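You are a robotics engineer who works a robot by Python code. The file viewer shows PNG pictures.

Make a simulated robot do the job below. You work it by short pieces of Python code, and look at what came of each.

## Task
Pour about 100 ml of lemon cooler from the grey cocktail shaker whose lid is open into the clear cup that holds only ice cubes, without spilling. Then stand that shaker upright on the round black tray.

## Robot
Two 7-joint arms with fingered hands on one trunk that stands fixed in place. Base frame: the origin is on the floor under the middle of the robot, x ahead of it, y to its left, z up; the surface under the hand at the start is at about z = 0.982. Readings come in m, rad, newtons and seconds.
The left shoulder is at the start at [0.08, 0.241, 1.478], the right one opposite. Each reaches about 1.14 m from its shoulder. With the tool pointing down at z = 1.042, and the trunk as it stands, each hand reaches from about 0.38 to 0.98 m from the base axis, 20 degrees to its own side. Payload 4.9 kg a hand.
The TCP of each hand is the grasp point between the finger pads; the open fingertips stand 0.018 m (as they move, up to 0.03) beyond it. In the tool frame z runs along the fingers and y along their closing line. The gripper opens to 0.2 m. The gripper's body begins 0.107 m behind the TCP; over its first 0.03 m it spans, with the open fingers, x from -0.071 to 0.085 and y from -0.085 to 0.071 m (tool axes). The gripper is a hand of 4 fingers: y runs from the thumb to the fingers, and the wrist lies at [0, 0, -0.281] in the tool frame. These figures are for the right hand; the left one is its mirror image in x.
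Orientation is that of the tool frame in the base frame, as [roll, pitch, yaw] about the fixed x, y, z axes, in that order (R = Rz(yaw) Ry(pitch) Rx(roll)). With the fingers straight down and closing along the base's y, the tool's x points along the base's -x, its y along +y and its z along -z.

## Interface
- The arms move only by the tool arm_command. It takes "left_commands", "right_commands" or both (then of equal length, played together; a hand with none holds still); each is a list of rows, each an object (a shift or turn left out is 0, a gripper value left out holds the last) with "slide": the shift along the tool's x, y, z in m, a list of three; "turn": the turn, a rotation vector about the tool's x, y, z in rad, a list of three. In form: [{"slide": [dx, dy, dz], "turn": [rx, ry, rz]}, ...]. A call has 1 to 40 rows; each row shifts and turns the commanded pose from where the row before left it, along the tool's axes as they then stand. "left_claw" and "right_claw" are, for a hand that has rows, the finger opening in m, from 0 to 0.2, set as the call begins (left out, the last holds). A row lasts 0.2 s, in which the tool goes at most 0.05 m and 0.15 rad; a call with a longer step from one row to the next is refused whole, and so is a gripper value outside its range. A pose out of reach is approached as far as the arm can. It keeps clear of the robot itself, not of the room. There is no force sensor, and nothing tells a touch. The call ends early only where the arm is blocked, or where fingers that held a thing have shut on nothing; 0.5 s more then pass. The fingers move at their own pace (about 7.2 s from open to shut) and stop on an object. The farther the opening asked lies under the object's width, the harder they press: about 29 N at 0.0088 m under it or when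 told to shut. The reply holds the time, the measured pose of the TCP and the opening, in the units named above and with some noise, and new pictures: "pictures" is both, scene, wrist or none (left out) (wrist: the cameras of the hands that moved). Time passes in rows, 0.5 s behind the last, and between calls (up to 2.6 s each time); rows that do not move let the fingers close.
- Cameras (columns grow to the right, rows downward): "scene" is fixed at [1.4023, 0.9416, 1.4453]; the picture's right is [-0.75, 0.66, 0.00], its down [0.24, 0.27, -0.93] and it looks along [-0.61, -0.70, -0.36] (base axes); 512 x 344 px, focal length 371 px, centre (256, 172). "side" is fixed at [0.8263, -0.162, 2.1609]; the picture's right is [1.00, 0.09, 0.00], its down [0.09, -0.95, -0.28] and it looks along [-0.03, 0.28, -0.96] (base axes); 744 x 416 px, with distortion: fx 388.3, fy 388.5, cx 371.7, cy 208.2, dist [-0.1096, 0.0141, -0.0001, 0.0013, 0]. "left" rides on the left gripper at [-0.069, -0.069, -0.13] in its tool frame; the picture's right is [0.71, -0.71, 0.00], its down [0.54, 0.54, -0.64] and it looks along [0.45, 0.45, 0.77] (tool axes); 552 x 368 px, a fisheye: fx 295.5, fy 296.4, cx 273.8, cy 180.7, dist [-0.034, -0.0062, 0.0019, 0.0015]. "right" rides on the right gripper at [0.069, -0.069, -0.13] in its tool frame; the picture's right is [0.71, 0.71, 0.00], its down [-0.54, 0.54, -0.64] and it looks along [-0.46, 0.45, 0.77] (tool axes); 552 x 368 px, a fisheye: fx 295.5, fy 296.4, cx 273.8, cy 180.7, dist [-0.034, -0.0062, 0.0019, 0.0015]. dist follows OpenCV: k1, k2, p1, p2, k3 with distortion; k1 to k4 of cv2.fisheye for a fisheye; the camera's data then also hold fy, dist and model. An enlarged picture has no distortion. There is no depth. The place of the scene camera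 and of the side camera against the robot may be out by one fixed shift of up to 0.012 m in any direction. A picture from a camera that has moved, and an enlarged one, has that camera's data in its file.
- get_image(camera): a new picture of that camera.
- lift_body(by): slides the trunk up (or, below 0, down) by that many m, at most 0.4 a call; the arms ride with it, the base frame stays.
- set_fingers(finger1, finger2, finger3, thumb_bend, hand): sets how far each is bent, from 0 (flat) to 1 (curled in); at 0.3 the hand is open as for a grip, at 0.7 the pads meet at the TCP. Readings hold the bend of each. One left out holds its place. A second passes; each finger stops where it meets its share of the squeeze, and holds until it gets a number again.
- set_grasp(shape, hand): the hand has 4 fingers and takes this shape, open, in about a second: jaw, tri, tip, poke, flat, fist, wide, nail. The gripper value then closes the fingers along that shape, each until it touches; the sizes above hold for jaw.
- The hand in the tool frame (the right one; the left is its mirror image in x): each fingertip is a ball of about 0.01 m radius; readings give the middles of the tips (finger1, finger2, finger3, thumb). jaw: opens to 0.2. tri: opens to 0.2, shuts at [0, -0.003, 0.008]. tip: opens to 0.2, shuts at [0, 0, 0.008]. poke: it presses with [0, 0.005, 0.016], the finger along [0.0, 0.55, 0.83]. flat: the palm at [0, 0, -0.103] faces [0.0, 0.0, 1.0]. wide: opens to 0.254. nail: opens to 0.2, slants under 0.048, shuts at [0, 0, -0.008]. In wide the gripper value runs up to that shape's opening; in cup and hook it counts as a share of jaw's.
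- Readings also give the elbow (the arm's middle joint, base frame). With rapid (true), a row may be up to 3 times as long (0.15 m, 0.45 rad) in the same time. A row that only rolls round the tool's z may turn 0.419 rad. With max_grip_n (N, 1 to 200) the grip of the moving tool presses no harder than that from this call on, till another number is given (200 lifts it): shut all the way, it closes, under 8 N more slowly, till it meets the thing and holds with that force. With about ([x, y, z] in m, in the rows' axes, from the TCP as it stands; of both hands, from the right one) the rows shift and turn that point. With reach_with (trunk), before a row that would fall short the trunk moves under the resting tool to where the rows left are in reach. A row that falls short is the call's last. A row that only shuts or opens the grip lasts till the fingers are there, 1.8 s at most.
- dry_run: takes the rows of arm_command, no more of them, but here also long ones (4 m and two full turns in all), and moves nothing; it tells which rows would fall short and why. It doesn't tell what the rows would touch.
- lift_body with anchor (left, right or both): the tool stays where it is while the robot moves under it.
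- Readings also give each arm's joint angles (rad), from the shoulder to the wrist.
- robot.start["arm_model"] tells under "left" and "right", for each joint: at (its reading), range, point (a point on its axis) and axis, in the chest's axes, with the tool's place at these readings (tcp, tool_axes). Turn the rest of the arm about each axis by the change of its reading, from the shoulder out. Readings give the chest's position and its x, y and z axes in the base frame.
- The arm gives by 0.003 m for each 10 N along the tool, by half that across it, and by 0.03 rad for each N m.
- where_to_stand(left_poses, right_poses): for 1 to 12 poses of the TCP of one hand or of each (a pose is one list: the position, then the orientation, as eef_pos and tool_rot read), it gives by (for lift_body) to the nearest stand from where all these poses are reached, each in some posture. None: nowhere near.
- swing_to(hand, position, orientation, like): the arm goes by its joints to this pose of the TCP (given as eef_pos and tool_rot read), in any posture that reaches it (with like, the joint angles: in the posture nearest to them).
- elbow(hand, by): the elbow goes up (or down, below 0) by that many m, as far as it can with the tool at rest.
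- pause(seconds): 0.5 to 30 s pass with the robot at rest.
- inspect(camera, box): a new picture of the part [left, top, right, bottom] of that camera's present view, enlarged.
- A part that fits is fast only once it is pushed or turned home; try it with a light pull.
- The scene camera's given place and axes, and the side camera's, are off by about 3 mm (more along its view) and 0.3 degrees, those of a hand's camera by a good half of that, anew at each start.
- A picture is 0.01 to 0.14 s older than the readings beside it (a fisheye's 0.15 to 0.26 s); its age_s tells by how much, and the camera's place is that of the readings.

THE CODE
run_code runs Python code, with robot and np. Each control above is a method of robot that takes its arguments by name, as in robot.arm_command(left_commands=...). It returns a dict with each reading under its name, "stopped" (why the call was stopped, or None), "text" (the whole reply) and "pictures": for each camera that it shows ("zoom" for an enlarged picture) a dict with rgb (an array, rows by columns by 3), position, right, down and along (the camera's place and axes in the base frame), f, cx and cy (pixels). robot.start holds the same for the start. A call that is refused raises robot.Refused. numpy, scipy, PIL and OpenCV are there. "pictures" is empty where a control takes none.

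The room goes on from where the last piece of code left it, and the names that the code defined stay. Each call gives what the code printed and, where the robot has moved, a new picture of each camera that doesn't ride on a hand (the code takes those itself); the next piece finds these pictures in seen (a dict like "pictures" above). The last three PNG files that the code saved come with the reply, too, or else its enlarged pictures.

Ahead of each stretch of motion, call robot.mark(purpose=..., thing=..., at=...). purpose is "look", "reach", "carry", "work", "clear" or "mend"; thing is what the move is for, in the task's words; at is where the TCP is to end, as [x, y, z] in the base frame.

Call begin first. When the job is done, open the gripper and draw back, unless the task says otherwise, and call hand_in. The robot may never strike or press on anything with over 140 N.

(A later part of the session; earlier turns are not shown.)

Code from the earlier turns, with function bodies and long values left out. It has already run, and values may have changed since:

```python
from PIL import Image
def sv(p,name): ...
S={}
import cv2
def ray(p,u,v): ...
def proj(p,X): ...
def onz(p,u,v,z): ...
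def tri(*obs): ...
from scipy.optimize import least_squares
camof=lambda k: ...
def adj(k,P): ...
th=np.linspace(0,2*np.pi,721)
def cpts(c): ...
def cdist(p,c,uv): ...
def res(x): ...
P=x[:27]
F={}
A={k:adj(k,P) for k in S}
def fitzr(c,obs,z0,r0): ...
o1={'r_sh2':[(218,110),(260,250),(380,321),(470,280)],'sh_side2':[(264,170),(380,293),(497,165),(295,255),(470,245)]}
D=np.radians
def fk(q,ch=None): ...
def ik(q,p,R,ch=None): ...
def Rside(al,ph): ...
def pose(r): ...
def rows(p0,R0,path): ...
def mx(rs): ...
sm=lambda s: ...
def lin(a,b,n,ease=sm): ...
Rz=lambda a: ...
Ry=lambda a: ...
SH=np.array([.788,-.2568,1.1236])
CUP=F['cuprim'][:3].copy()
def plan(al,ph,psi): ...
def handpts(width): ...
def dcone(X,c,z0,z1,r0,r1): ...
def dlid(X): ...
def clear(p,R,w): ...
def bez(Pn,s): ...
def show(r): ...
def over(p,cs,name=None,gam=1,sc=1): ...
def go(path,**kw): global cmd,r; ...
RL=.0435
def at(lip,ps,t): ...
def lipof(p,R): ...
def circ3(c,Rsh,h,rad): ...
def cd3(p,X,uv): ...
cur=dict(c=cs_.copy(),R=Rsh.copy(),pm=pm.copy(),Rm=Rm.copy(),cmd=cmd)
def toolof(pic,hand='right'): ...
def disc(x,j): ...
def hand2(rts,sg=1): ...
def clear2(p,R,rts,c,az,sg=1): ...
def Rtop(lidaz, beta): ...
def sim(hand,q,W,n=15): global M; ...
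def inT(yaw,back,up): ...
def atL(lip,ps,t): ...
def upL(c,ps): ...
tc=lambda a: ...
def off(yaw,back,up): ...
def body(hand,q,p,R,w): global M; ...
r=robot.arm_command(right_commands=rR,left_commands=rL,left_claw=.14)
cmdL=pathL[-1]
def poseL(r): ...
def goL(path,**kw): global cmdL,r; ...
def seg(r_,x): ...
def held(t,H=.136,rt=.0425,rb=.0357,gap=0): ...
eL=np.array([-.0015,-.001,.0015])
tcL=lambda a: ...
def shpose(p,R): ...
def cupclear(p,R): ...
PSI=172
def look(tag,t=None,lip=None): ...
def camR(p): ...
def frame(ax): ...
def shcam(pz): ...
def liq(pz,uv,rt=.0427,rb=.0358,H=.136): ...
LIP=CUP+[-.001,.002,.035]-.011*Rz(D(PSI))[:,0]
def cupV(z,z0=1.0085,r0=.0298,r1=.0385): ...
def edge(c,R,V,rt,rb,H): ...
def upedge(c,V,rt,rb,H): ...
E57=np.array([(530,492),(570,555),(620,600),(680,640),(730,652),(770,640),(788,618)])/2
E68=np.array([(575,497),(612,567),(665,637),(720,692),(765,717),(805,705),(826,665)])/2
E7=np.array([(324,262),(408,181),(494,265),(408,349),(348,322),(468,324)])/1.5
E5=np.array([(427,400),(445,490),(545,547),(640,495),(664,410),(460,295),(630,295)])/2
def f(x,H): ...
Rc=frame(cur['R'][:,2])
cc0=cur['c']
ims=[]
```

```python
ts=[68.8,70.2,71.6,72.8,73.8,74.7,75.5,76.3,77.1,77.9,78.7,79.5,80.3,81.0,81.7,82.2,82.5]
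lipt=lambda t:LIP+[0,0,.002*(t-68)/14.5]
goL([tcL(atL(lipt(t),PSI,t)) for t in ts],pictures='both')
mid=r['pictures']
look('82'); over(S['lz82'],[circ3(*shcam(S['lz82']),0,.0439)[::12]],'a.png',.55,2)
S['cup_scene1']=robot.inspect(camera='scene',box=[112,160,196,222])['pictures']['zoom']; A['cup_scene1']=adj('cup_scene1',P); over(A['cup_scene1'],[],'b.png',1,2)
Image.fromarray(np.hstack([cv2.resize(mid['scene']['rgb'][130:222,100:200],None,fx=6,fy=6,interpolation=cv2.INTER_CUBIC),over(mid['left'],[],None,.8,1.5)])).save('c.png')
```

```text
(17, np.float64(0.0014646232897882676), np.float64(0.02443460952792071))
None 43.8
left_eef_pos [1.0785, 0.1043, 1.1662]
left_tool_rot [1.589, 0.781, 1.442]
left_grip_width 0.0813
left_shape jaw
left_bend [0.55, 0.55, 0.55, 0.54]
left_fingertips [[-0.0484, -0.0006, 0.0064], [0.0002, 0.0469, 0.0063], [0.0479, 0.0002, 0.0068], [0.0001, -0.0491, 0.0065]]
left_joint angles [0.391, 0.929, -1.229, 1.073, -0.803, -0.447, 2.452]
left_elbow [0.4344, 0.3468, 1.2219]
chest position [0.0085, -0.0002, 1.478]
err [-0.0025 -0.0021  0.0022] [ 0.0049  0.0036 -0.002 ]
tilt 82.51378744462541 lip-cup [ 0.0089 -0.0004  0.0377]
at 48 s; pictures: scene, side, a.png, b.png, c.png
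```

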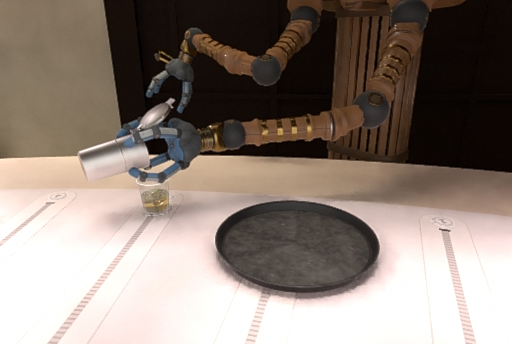

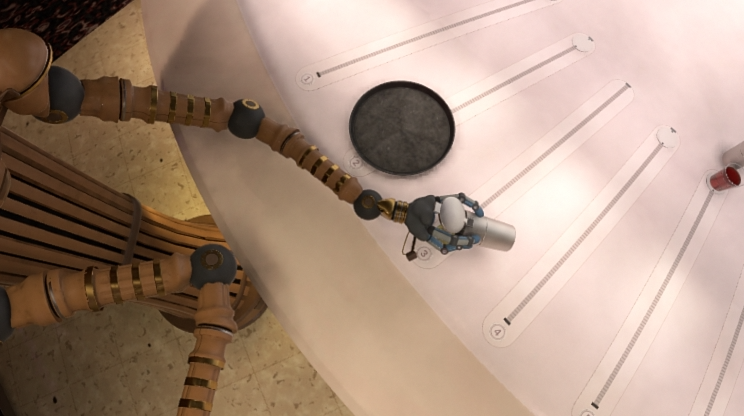

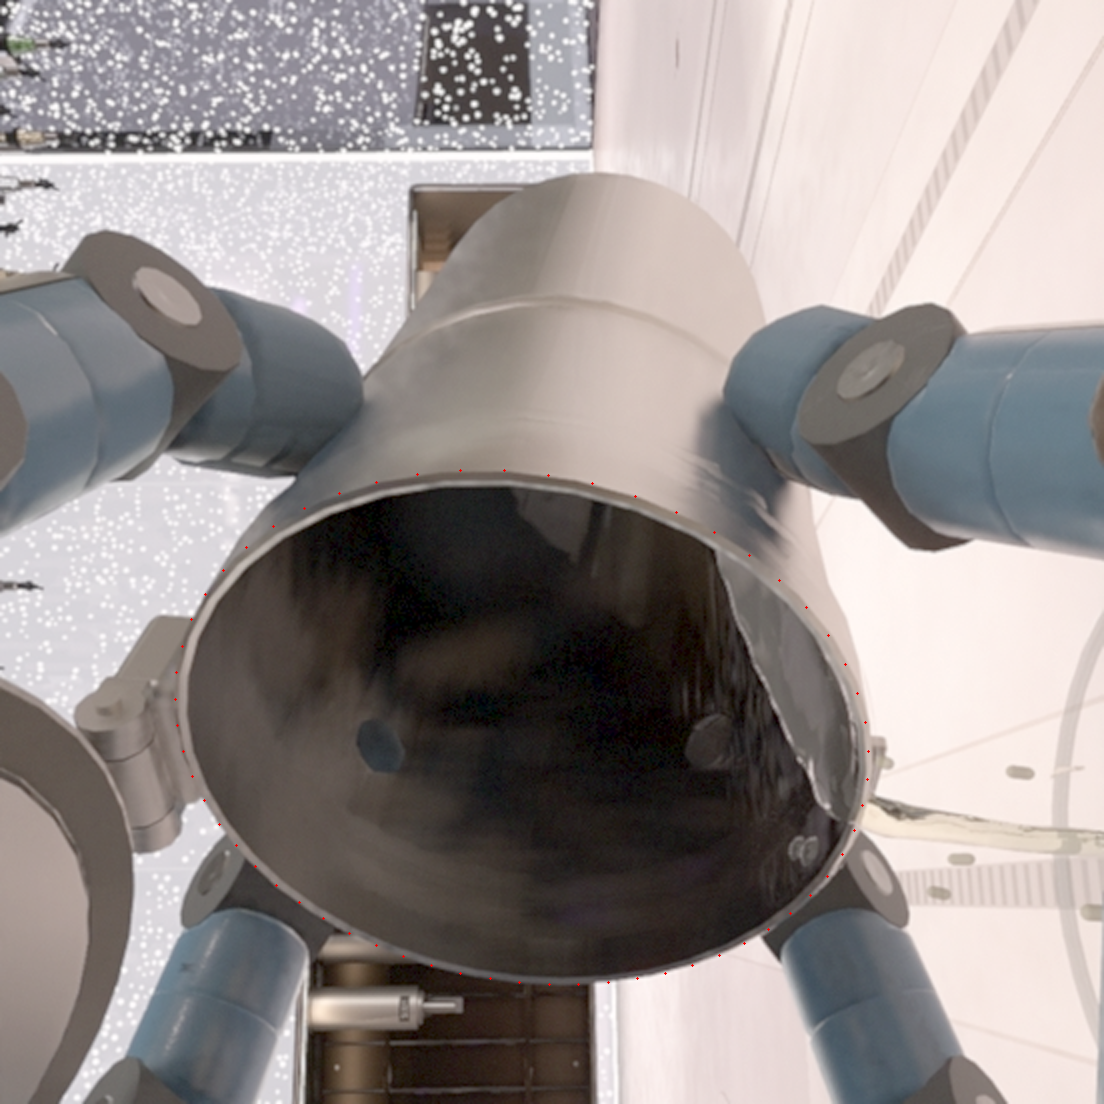

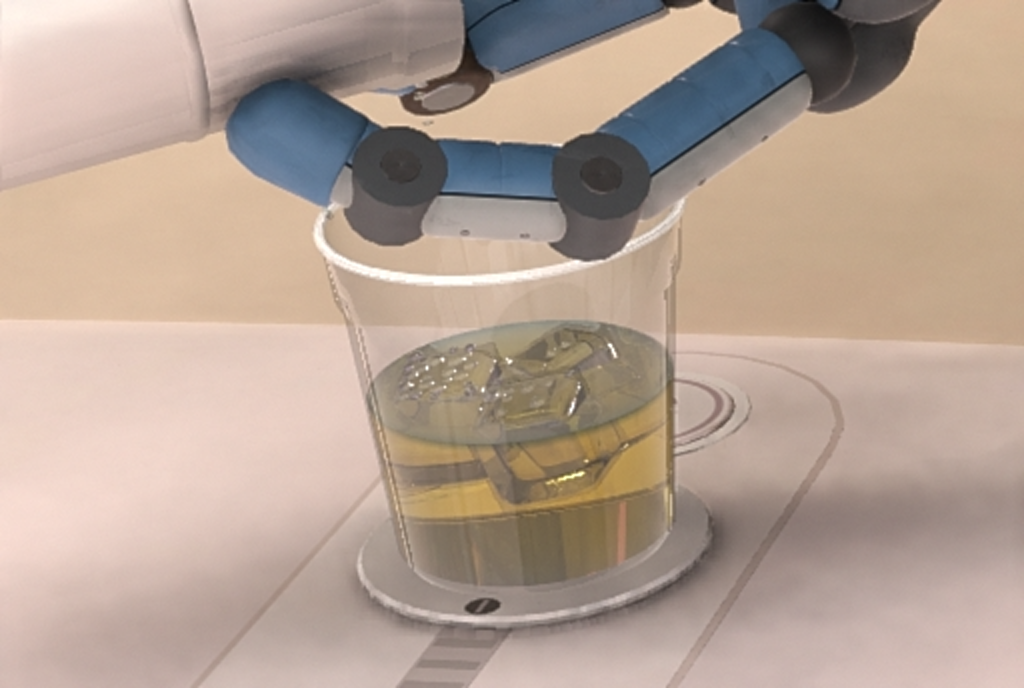

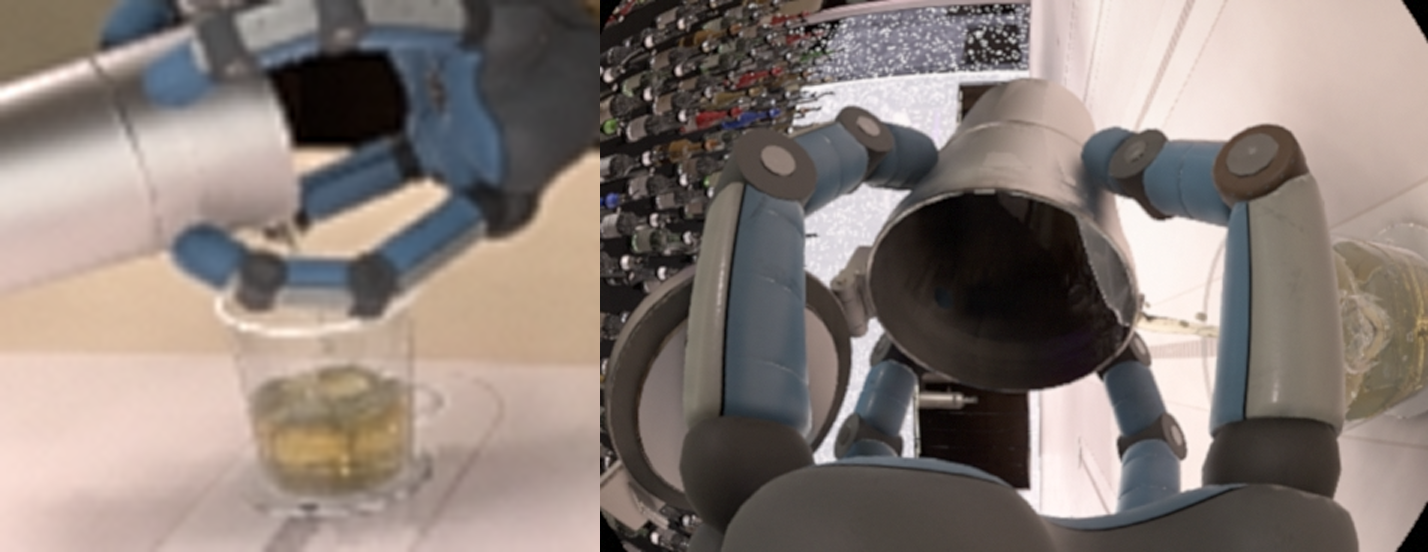

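```python
uv=np.array([(369,397),(672,366),(490,445),(550,320),(410,435),(600,424),(440,340)])/2
s=least_squares(lambda x:cdist(A['cup_scene1'],[CUP[0],CUP[1],*x],uv),[1.045,.034],x_scale=.01); print(s.x,s.fun,cupV(s.x[0]))
uv=np.array([(415,565),(505,588),(600,574),(665,535)])/2
s2=least_squares(lambda x:cdist(A['cup_scene1'],[CUP[0],CUP[1],*x],uv),[1.01,.03],x_scale=.01); print(s2.x,s2.fun)
a,b=s.x[1],s2.x[1]; print(np.pi*(s.x[0]-s2.x[0])*(a*a+a*b+b*b)/3*1e6)
S['lz82b']=robot.inspect(camera='left',box=[150,30,400,280])['pictures']['zoom']
over(S['lz82b'],[edge(*shcam(S['lz82b']),V,.0418,.0365,.138)[np.r_[0:110:4,610:720:4]] for V in (20,40)],'a.png',.55,2);
```

```text
[1.047  0.0344] [-1.887   1.7263  0.5052  0.7893 -0.4273  0.0103 -0.1983] (np.float64(123.07355110742667), np.float64(0.0339148314136653))
[1.0086 0.0309] [-2.0011 -0.4225  0.7651  1.7691]
128.7758178031015
at 49 s; pictures: a.png
```

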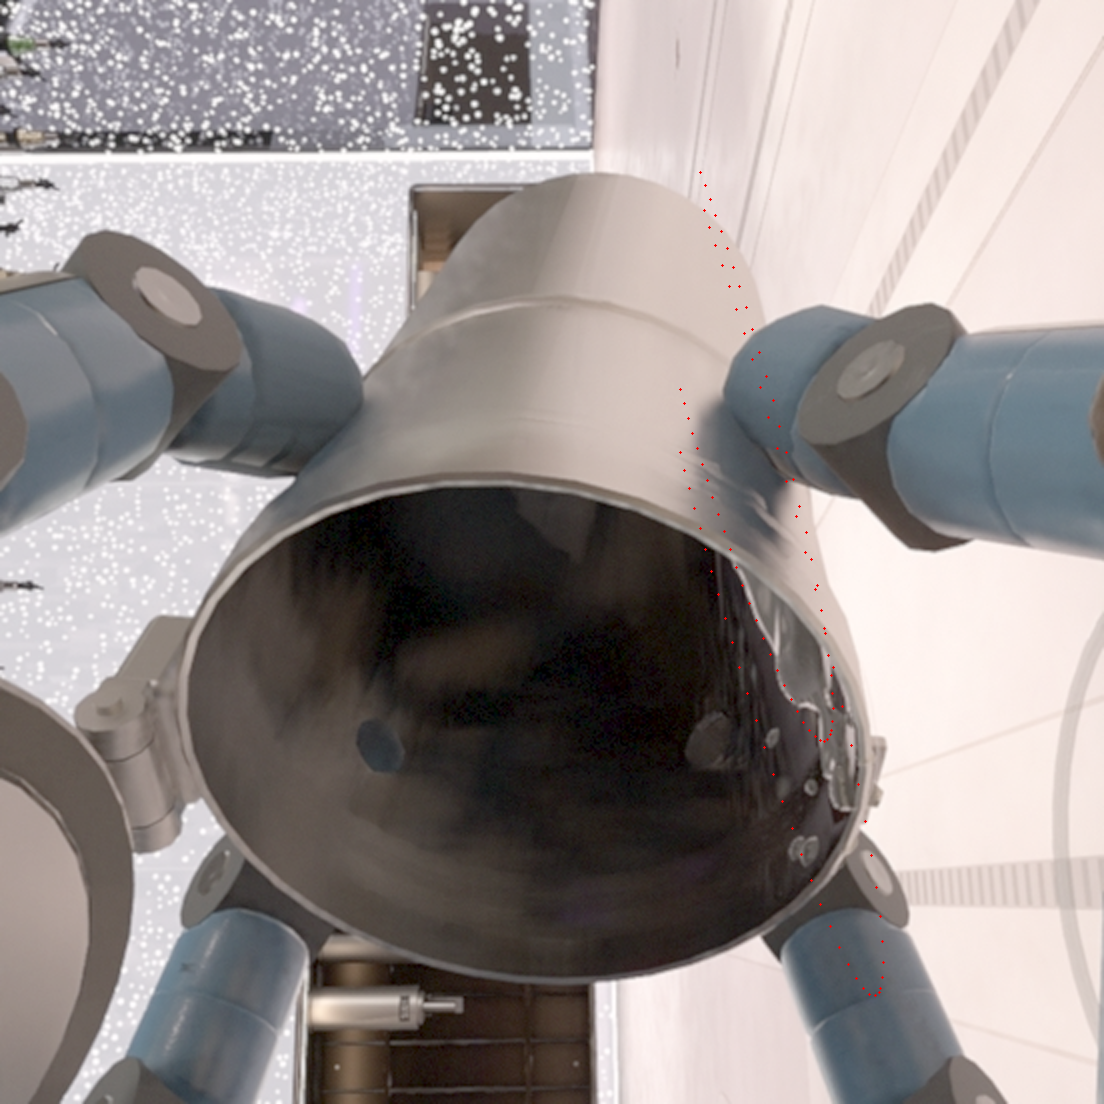

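```python
print(fitzr(F['tray'],{'tray_scene':[(50,172),(240,78),(443,190),(120,98),(370,113)],'tray_side':[(197,208),(360,66),(523,210)]},1.008,.16))
TR=np.array([.862,.452,1.008+.141]); PST=185
lipA=lipt(82.5); lipB=LIP+[0,0,.016]; endc=TR+[0,0,.014]; lipC=endc+RL*Rz(D(PST))[:,0]
from scipy.interpolate import PchipInterpolator
n=32
tilt=PchipInterpolator([0,1,3,8,12,20,27,30,32],[82.5,81,74,56,45,20,3,0,0])
path=[]
for i in range(1,n+1):
    u=sm(max(0,(i-7)/(n-7))); v=sm(min(1,i/9))
    lip=bez([lipB,lipB+[0,.10,.06],lipC+[.01,-.03,.085],lipC],u)+(lipA-lipB)*(1-v)
    path.append(atL(lip,PSI+(PST-PSI)*u,float(tilt(i))))
for i,(p,R) in enumerate(path):
    c_,Rs_=shpose(p,R); b=c_-.14*Rs_[:,2]; print(i,p,cupclear(p,R),np.linalg.norm(b[:2]-F['tray'][:2]).round(3))
pathT=[tcL(a) for a in path]; rs=rows(*cmdL,pathT); print(mx(rs)); print(robot.dry_run(left_commands=rs)['text'])
```

```text
(array([1.0058, 0.1584]), array([-0.9121,  1.5982, -1.8216,  0.3092, -3.0731,  0.4313,  2.1479,
        2.0822]))
0 [1.0805 0.1053 1.165 ] [0.0325 0.0087 1.1118] 0.486
1 [1.0825 0.105  1.1642] [0.0318 0.0106 1.1056] 0.487
2 [1.0847 0.1047 1.1633] [0.0309 0.0132 1.0981] 0.487
3 [1.0867 0.1044 1.1627] [0.0304 0.0163 1.0918] 0.487
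4 [1.0885 0.1042 1.1621] [0.0297 0.0196 1.0854] 0.487
5 [1.0901 0.1039 1.1613] [0.0286 0.0229 1.0792] 0.486
6 [1.0915 0.1037 1.1601] [0.0272 0.0242 1.0732] 0.484
7 [1.0926 0.1051 1.1594] [0.0259 0.0251 1.0684] 0.481
8 [1.0932 0.1092 1.1597] [0.0254 0.027  1.0653] 0.476
9 [1.0931 0.1163 1.1611] [0.0254 0.0293 1.0638] 0.468
10 [1.0918 0.1261 1.1638] [0.0257 0.0322 1.0638] 0.457
11 [1.0887 0.1389 1.1673] [0.0264 0.0365 1.0647] 0.442
12 [1.0833 0.1545 1.1713] [0.0275 0.0415 1.0662] 0.423
13 [1.0752 0.1728 1.1756] [0.0297 0.0469 1.0682] 0.4
14 [1.0643 0.1935 1.18  ] [0.0345 0.0533 1.0705] 0.373
15 [1.0505 0.2164 1.1841] [0.0432 0.0655 1.0729] 0.343
16 [1.0342 0.2408 1.1877] [0.0575 0.0845 1.0751] 0.309
17 [1.0158 0.2662 1.1905] [0.0771 0.1084 1.0769] 0.274
18 [0.996  0.292  1.1922] [0.1011 0.1353 1.0781] 0.238
19 [0.9756 0.3173 1.1928] [0.1281 0.1633 1.0784] 0.201
20 [0.9554 0.3414 1.1917] [0.1562 0.1849 1.0773] 0.166
21 [0.9361 0.3639 1.189 ] [0.1842 0.2054 1.0749] 0.133
22 [0.9184 0.3841 1.1846] [0.2102 0.2242 1.071 ] 0.103
23 [0.9029 0.4016 1.1787] [0.2337 0.2396 1.0659] 0.078
24 [0.8899 0.4162 1.1717] [0.2535 0.2522 1.0598] 0.057
25 [0.8797 0.428  1.164 ] [0.2694 0.2622 1.053 ] 0.042
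26 [0.8721 0.437  1.1561] [0.2812 0.2675 1.0459] 0.032
27 [0.8669 0.4435 1.1483] [0.2896 0.2707 1.0389] 0.028
28 [0.8636 0.448  1.1413] [0.2951 0.2722 1.0326] 0.028
29 [0.8619 0.4507 1.1359] [0.2982 0.2731 1.0275] 0.027
30 [0.8613 0.4523 1.1326] [0.2996 0.2735 1.0242] 0.027
31 [0.8612 0.4527 1.1314] [0.3001 0.2736 1.023 ] 0.027
(32, np.float64(0.032484215084778535), np.float64(0.0677690857372842))
every row is in reach
left fingertips at the last pose, as now bent (base frame): [[0.898, 0.421, 1.13], [0.891, 0.488, 1.13], [0.825, 0.483, 1.122], [0.83, 0.414, 1.121]]
at 49 s; pictures: scene, side
```

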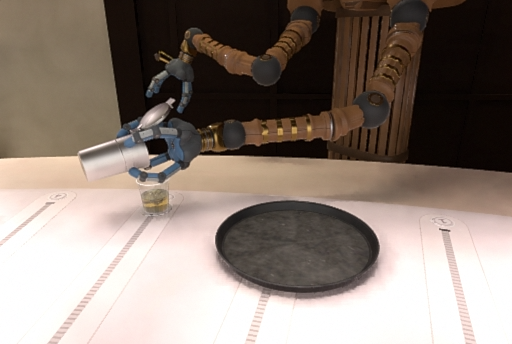

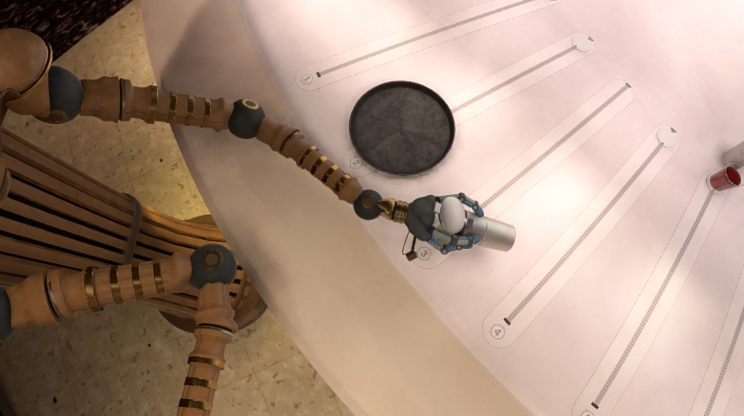

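```python
robot.mark(purpose='carry',thing='grey cocktail shaker, to the round black tray',at=[float(v) for v in upL(TR-[0,0,.002],PST)[0]])
goL(pathT)
def lookT(tag):
    p,R=poseL(r); c_,Rs_=shpose(p,R); print('tilt',np.degrees(np.arccos(Rs_[2,2])),c_)
    S['lz'+tag]=robot.inspect(camera='left',box=[150,30,400,280])['pictures']['zoom']
    S['scene'+tag]=robot.inspect(camera='scene',box=[215,110,385,280])['pictures']['zoom']
    C3=[circ3(c_,Rs_,h,rad)[::12] for h,rad in [(0,.0439),(-.0557,.0416),(-.139,.037)]]
    Image.fromarray(np.hstack([S['lz'+tag]['rgb'],(S['l4z']['rgb']//2+S['lz'+tag]['rgb']//2)])).save('a.png')
    over(adj('scene'+tag,P),C3,'b.png',.8,2)
lookT('T0')
sv(robot.inspect(camera='side',box=[400,195,520,275])['pictures']['zoom'],'c.png')
```

```text
(32, np.float64(0.032484215084778535), np.float64(0.0677690857372842))
None 56.1
left_eef_pos [0.8592, 0.451, 1.1319]
left_tool_rot [3.053, 0.083, 2.435]
left_grip_width 0.0813
left_shape jaw
left_bend [0.55, 0.55, 0.55, 0.54]
left_fingertips [[-0.0484, -0.0006, 0.0064], [0.0002, 0.0469, 0.0063], [0.0479, 0.0002, 0.0068], [0.0001, -0.0491, 0.0065]]
left_joint angles [0.815, 1.506, -1.618, 1.136, 1.478, -1.388, 1.197]
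left_elbow [0.4145, 0.5357, 1.4475]
chest position [0.0086, 0.0019, 1.4783]
err [-0.0035 -0.0027  0.002 ] [ 0.0036  0.0012 -0.0046]
tilt 0.2854926853183708 [0.8599 0.4501 1.1635]
at 56 s; pictures: scene, side, a.png, b.png, c.png
```

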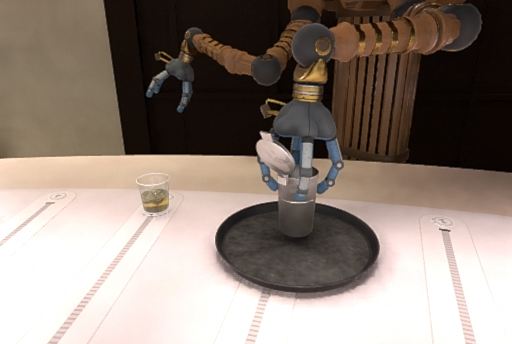

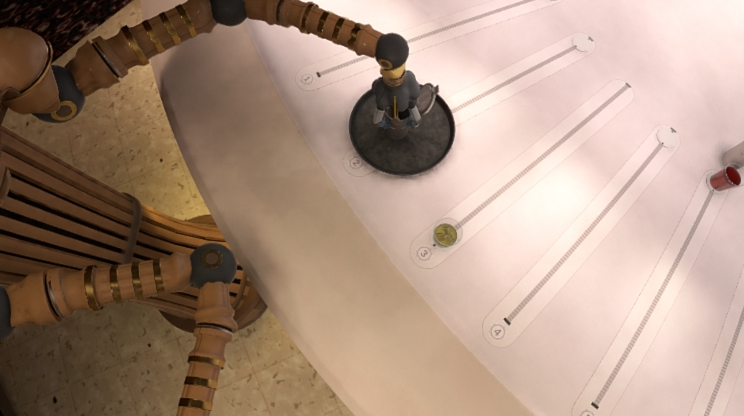

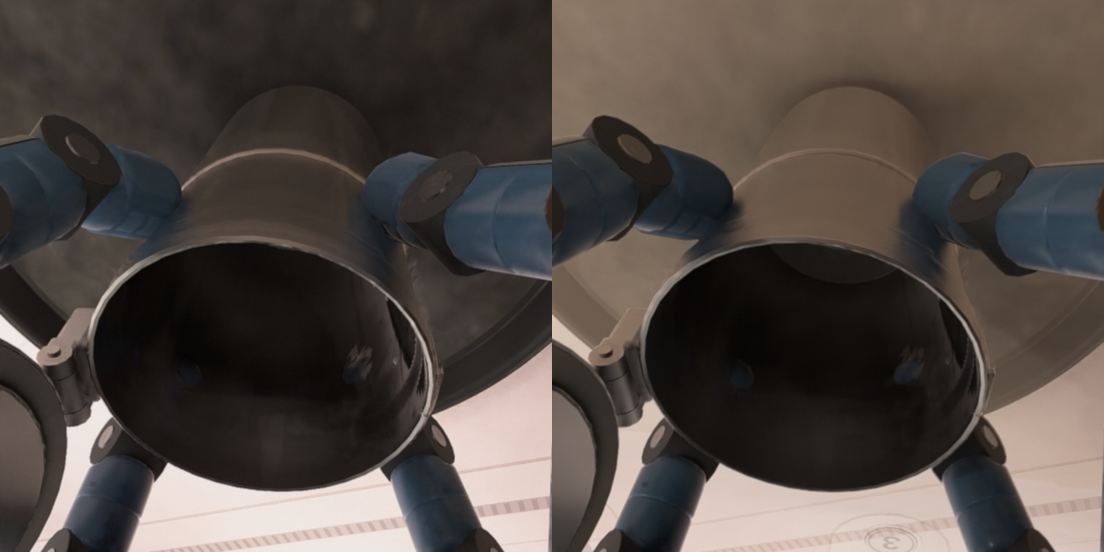

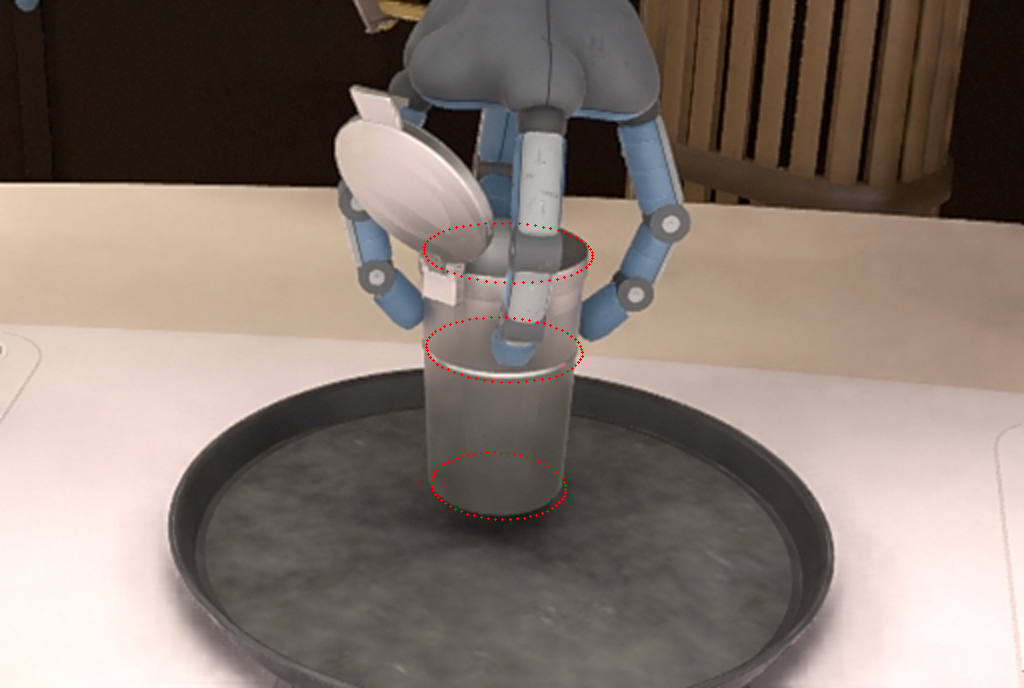

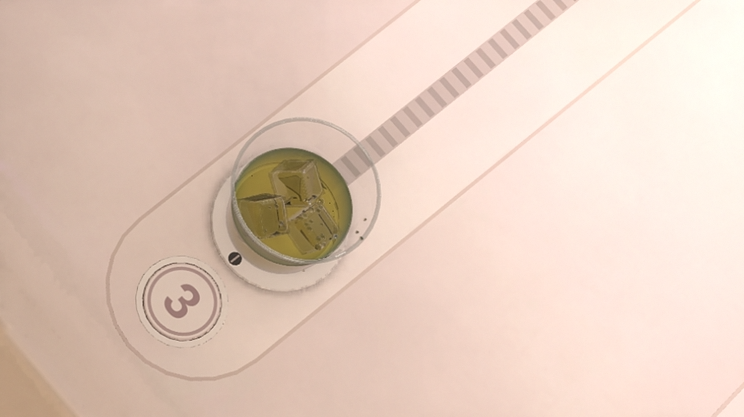

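```python
goL(lin(cmdL,(cmdL[0]+[0,0,-.018],cmdL[1]),5)); lookT('T1')
```

```text
(5, np.float64(0.005328000000000222), np.float64(4.2916293665907074e-17))
None 57.4
left_eef_pos [0.8605, 0.4511, 1.1154]
left_tool_rot [3.053, 0.083, 2.435]
left_grip_width 0.0813
left_shape jaw
left_bend [0.55, 0.55, 0.55, 0.54]
left_fingertips [[-0.0484, -0.0006, 0.0064], [0.0002, 0.0469, 0.0063], [0.0479, 0.0002, 0.0068], [0.0001, -0.0491, 0.0065]]
left_joint angles [0.812, 1.482, -1.623, 1.126, 1.459, -1.372, 1.194]
left_elbow [0.4177, 0.5348, 1.4337]
chest position [0.0086, 0.002, 1.4783]
err [-0.0022 -0.0026  0.0035] [ 0.0036  0.0012 -0.0046]
tilt 0.2854926853183708 [0.8612 0.4502 1.147 ]
at 57 s; pictures: scene, side, a.png, b.png
```

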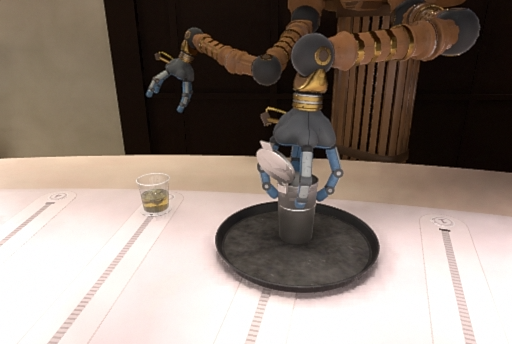

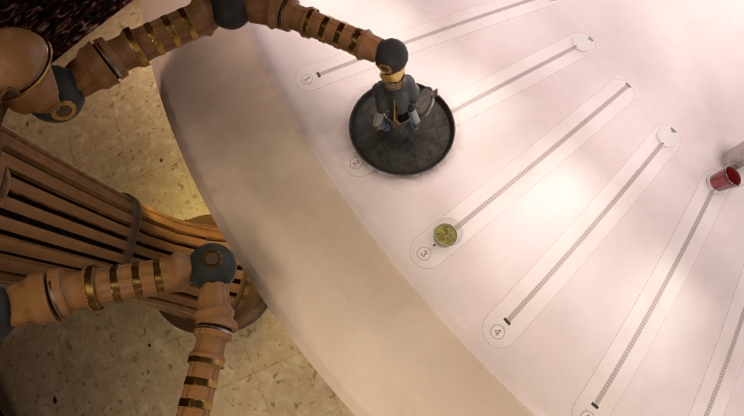

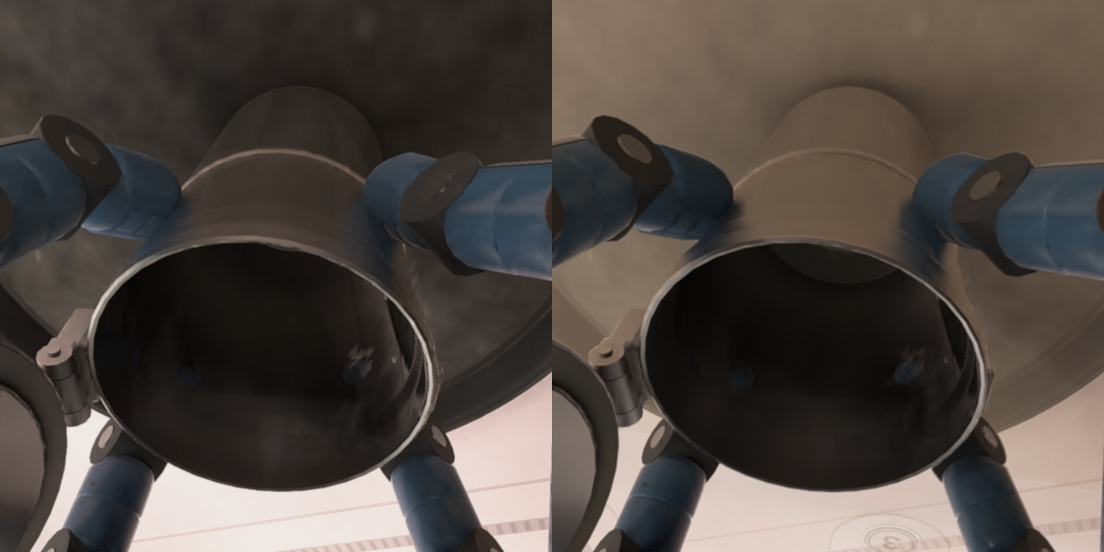

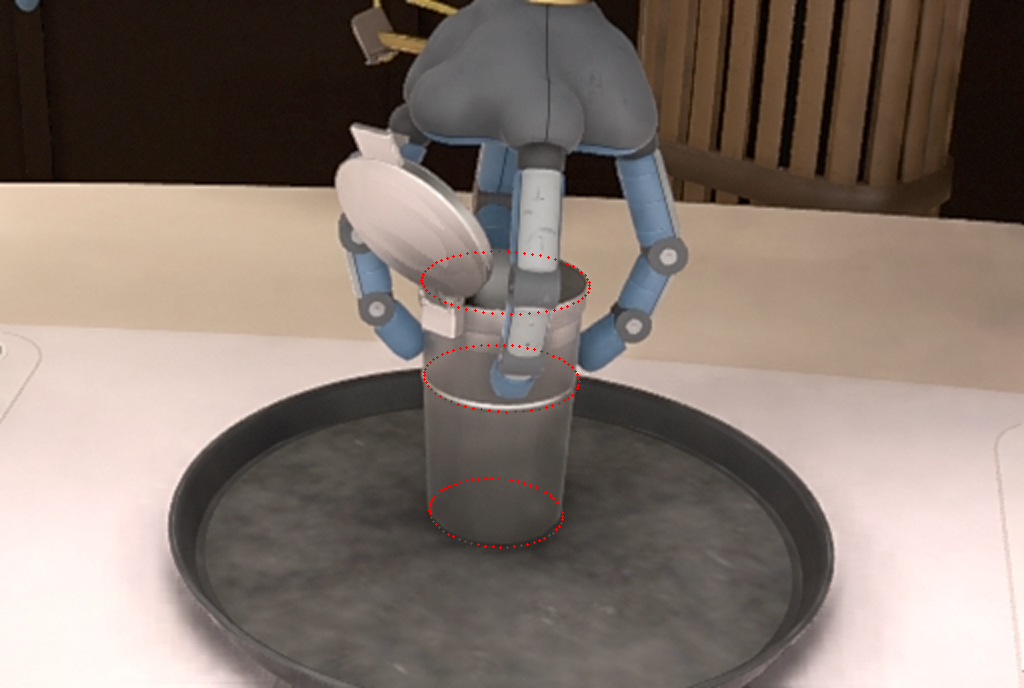

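```python
b=(cmdL[0]+[0,0,-.0015],cmdL[1]); lx=Rz(D(PST))[:,0]
end=b[0]+.14*lx+[0,0,.21]
path=[b]*7+[(bez([b[0],b[0]+.008*lx+[0,0,.09],b[0]+.03*lx+[0,0,.17],end],sm(i/13)),b[1]) for i in range(1,14)]
c_,_=shpose(b[0]+eL,b[1])
print(np.array([clear2(p+eL,R,[min(.095,.048+.0027*(i+7))]*4,c_,D(PST-180),-1) for i,(p,R) in enumerate(path[7:])]).min(0))
robot.mark(purpose='clear',thing='grey cocktail shaker on the round black tray',at=[float(v) for v in end])
goL(path,left_claw=.18)
S['fin_scene']=robot.inspect(camera='scene',box=[215,130,385,295])['pictures']['zoom']; over(S['fin_scene'],[],'a.png',.8,2)
S['cup_scene2']=robot.inspect(camera='scene',box=[112,160,196,228])['pictures']['zoom']; A['cup_scene2']=adj('cup_scene2',P); over(A['cup_scene2'],[F['cuprim'],np.array([CUP[0],CUP[1],1.047,.0344])],'b.png',1,2)
over(robot.inspect(camera='side',box=[280,70,540,400])['pictures']['zoom'],[],'c.png',1,2);
```

```text
[0.0134 0.0145 0.0152 0.0141 0.0715 0.006  0.0294]
(20, np.float64(0.02869350031014594), np.float64(0.0))
None 61.8
left_eef_pos [0.7214, 0.4398, 1.3239]
left_tool_rot [3.051, 0.084, 2.435]
left_grip_width 0.1783
left_shape jaw
left_bend [0.34, 0.34, 0.34, 0.35]
left_fingertips [[-0.1002, -0.0005, 0.0085], [-0.0001, 0.0994, 0.0079], [0.1005, -0.0004, 0.0078], [0.0, -0.1, 0.0083]]
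left_joint angles [1.114, 1.731, -1.445, 1.658, 1.662, -1.58, 1.428]
left_elbow [0.3125, 0.6179, 1.5571]
chest position [0.0071, 0.0024, 1.4779]
err [-0.0018 -0.0017  0.0035] [ 0.0045 -0.0008 -0.0044]
at 62 s; pictures: scene, side, a.png, b.png, c.png
```

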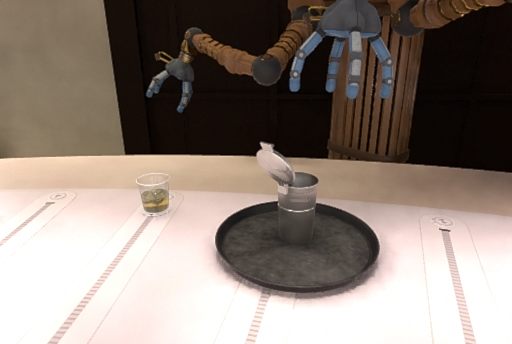

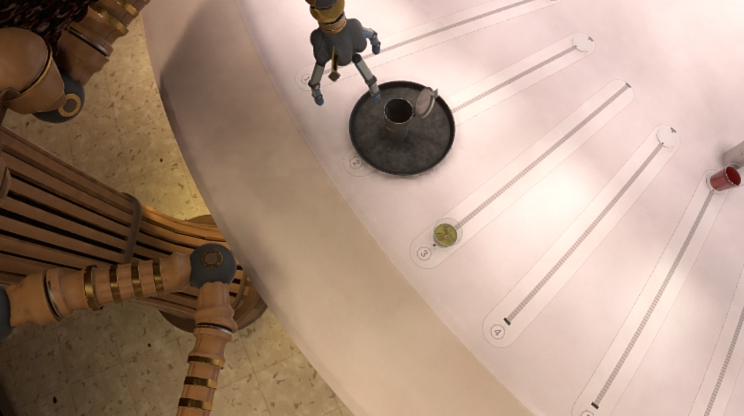

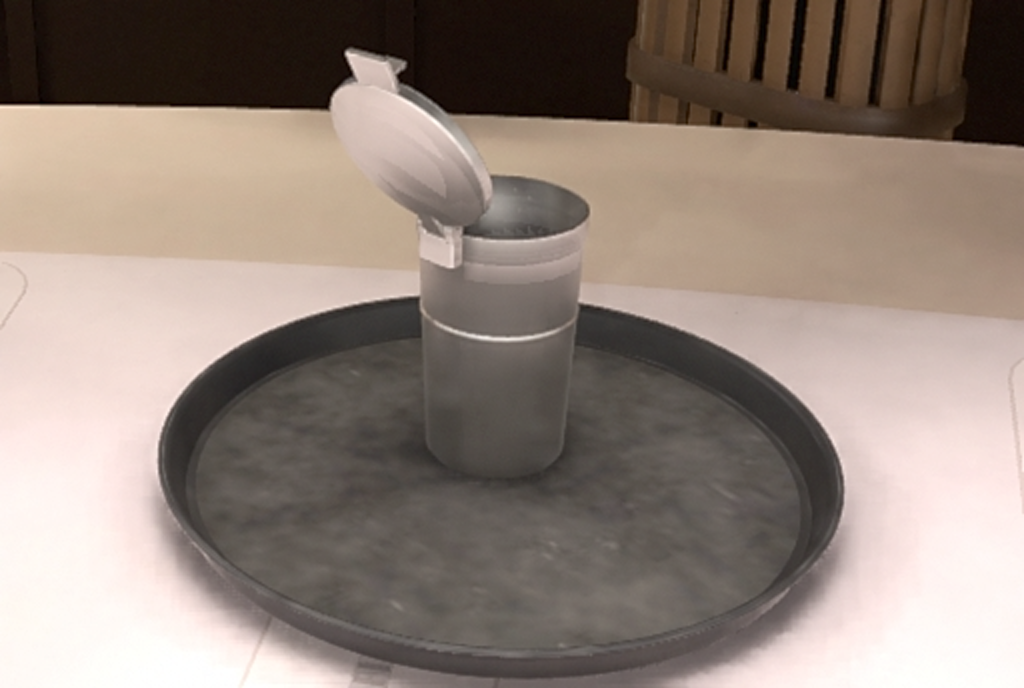

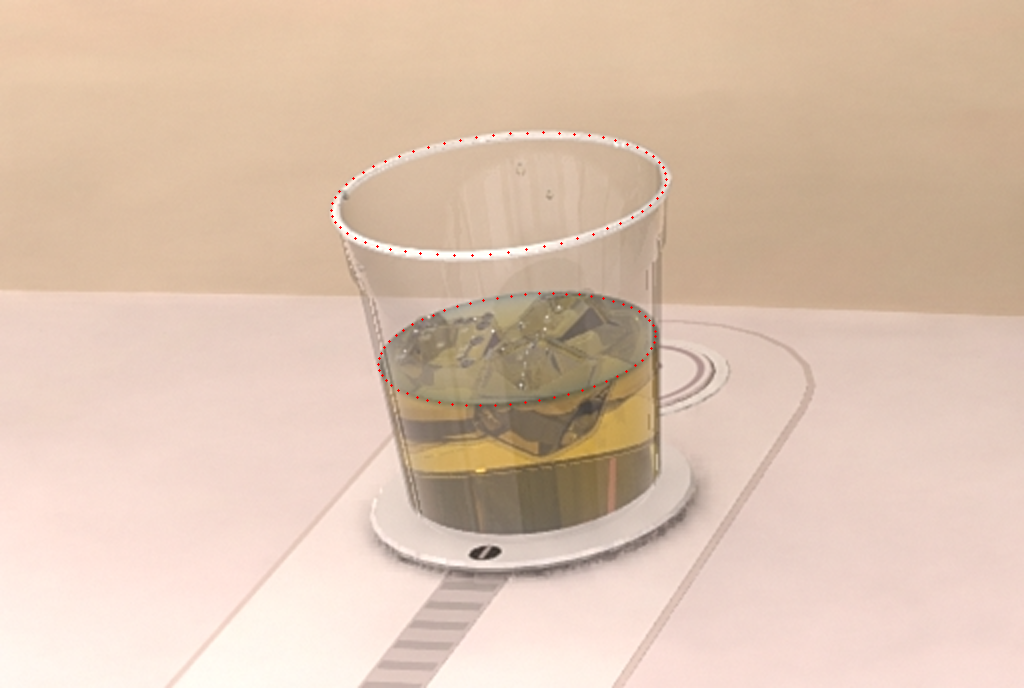

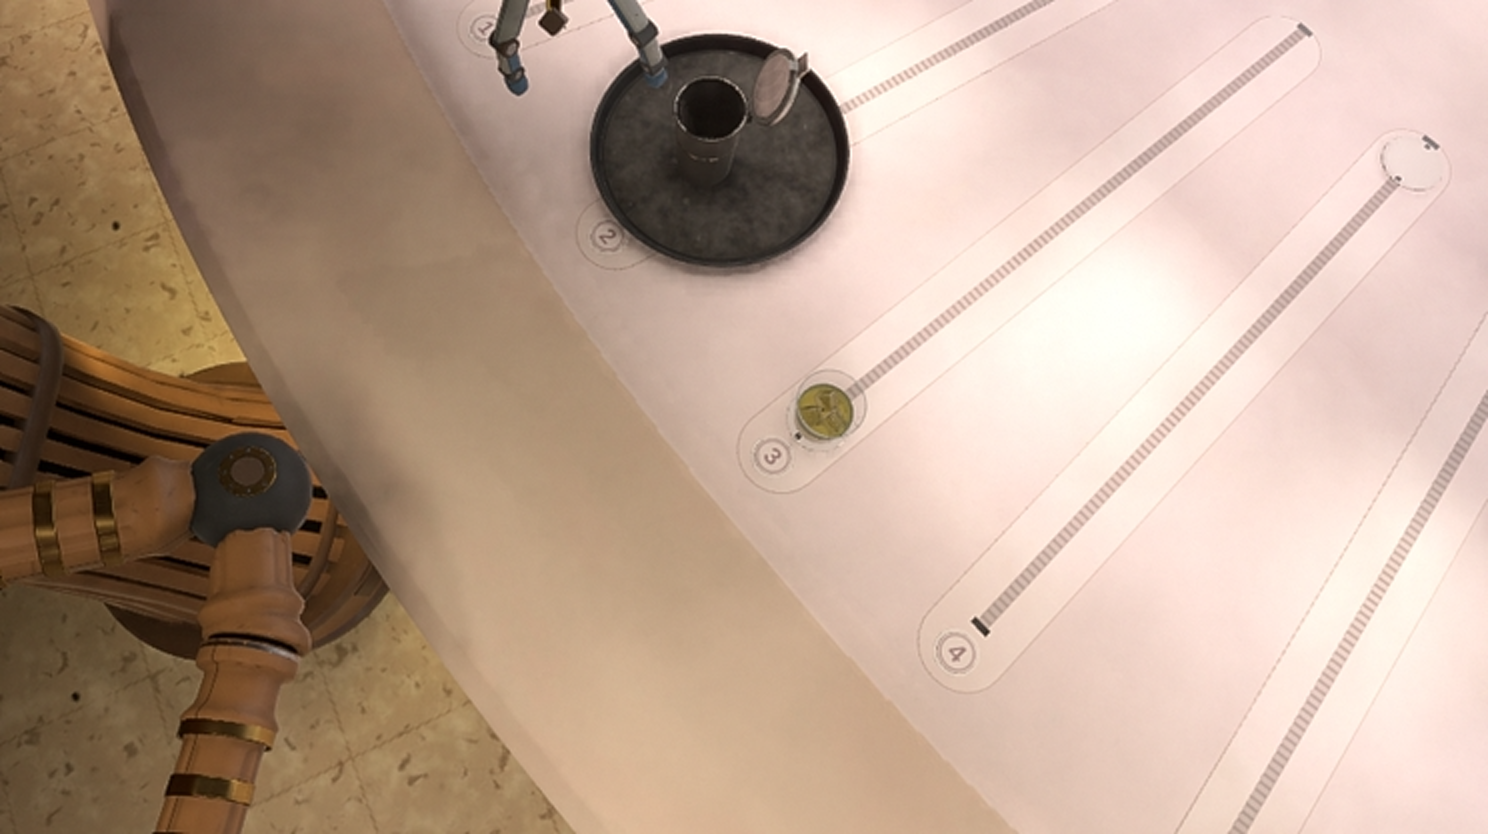

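Request:
hand_in()

```text
Handed in.
```

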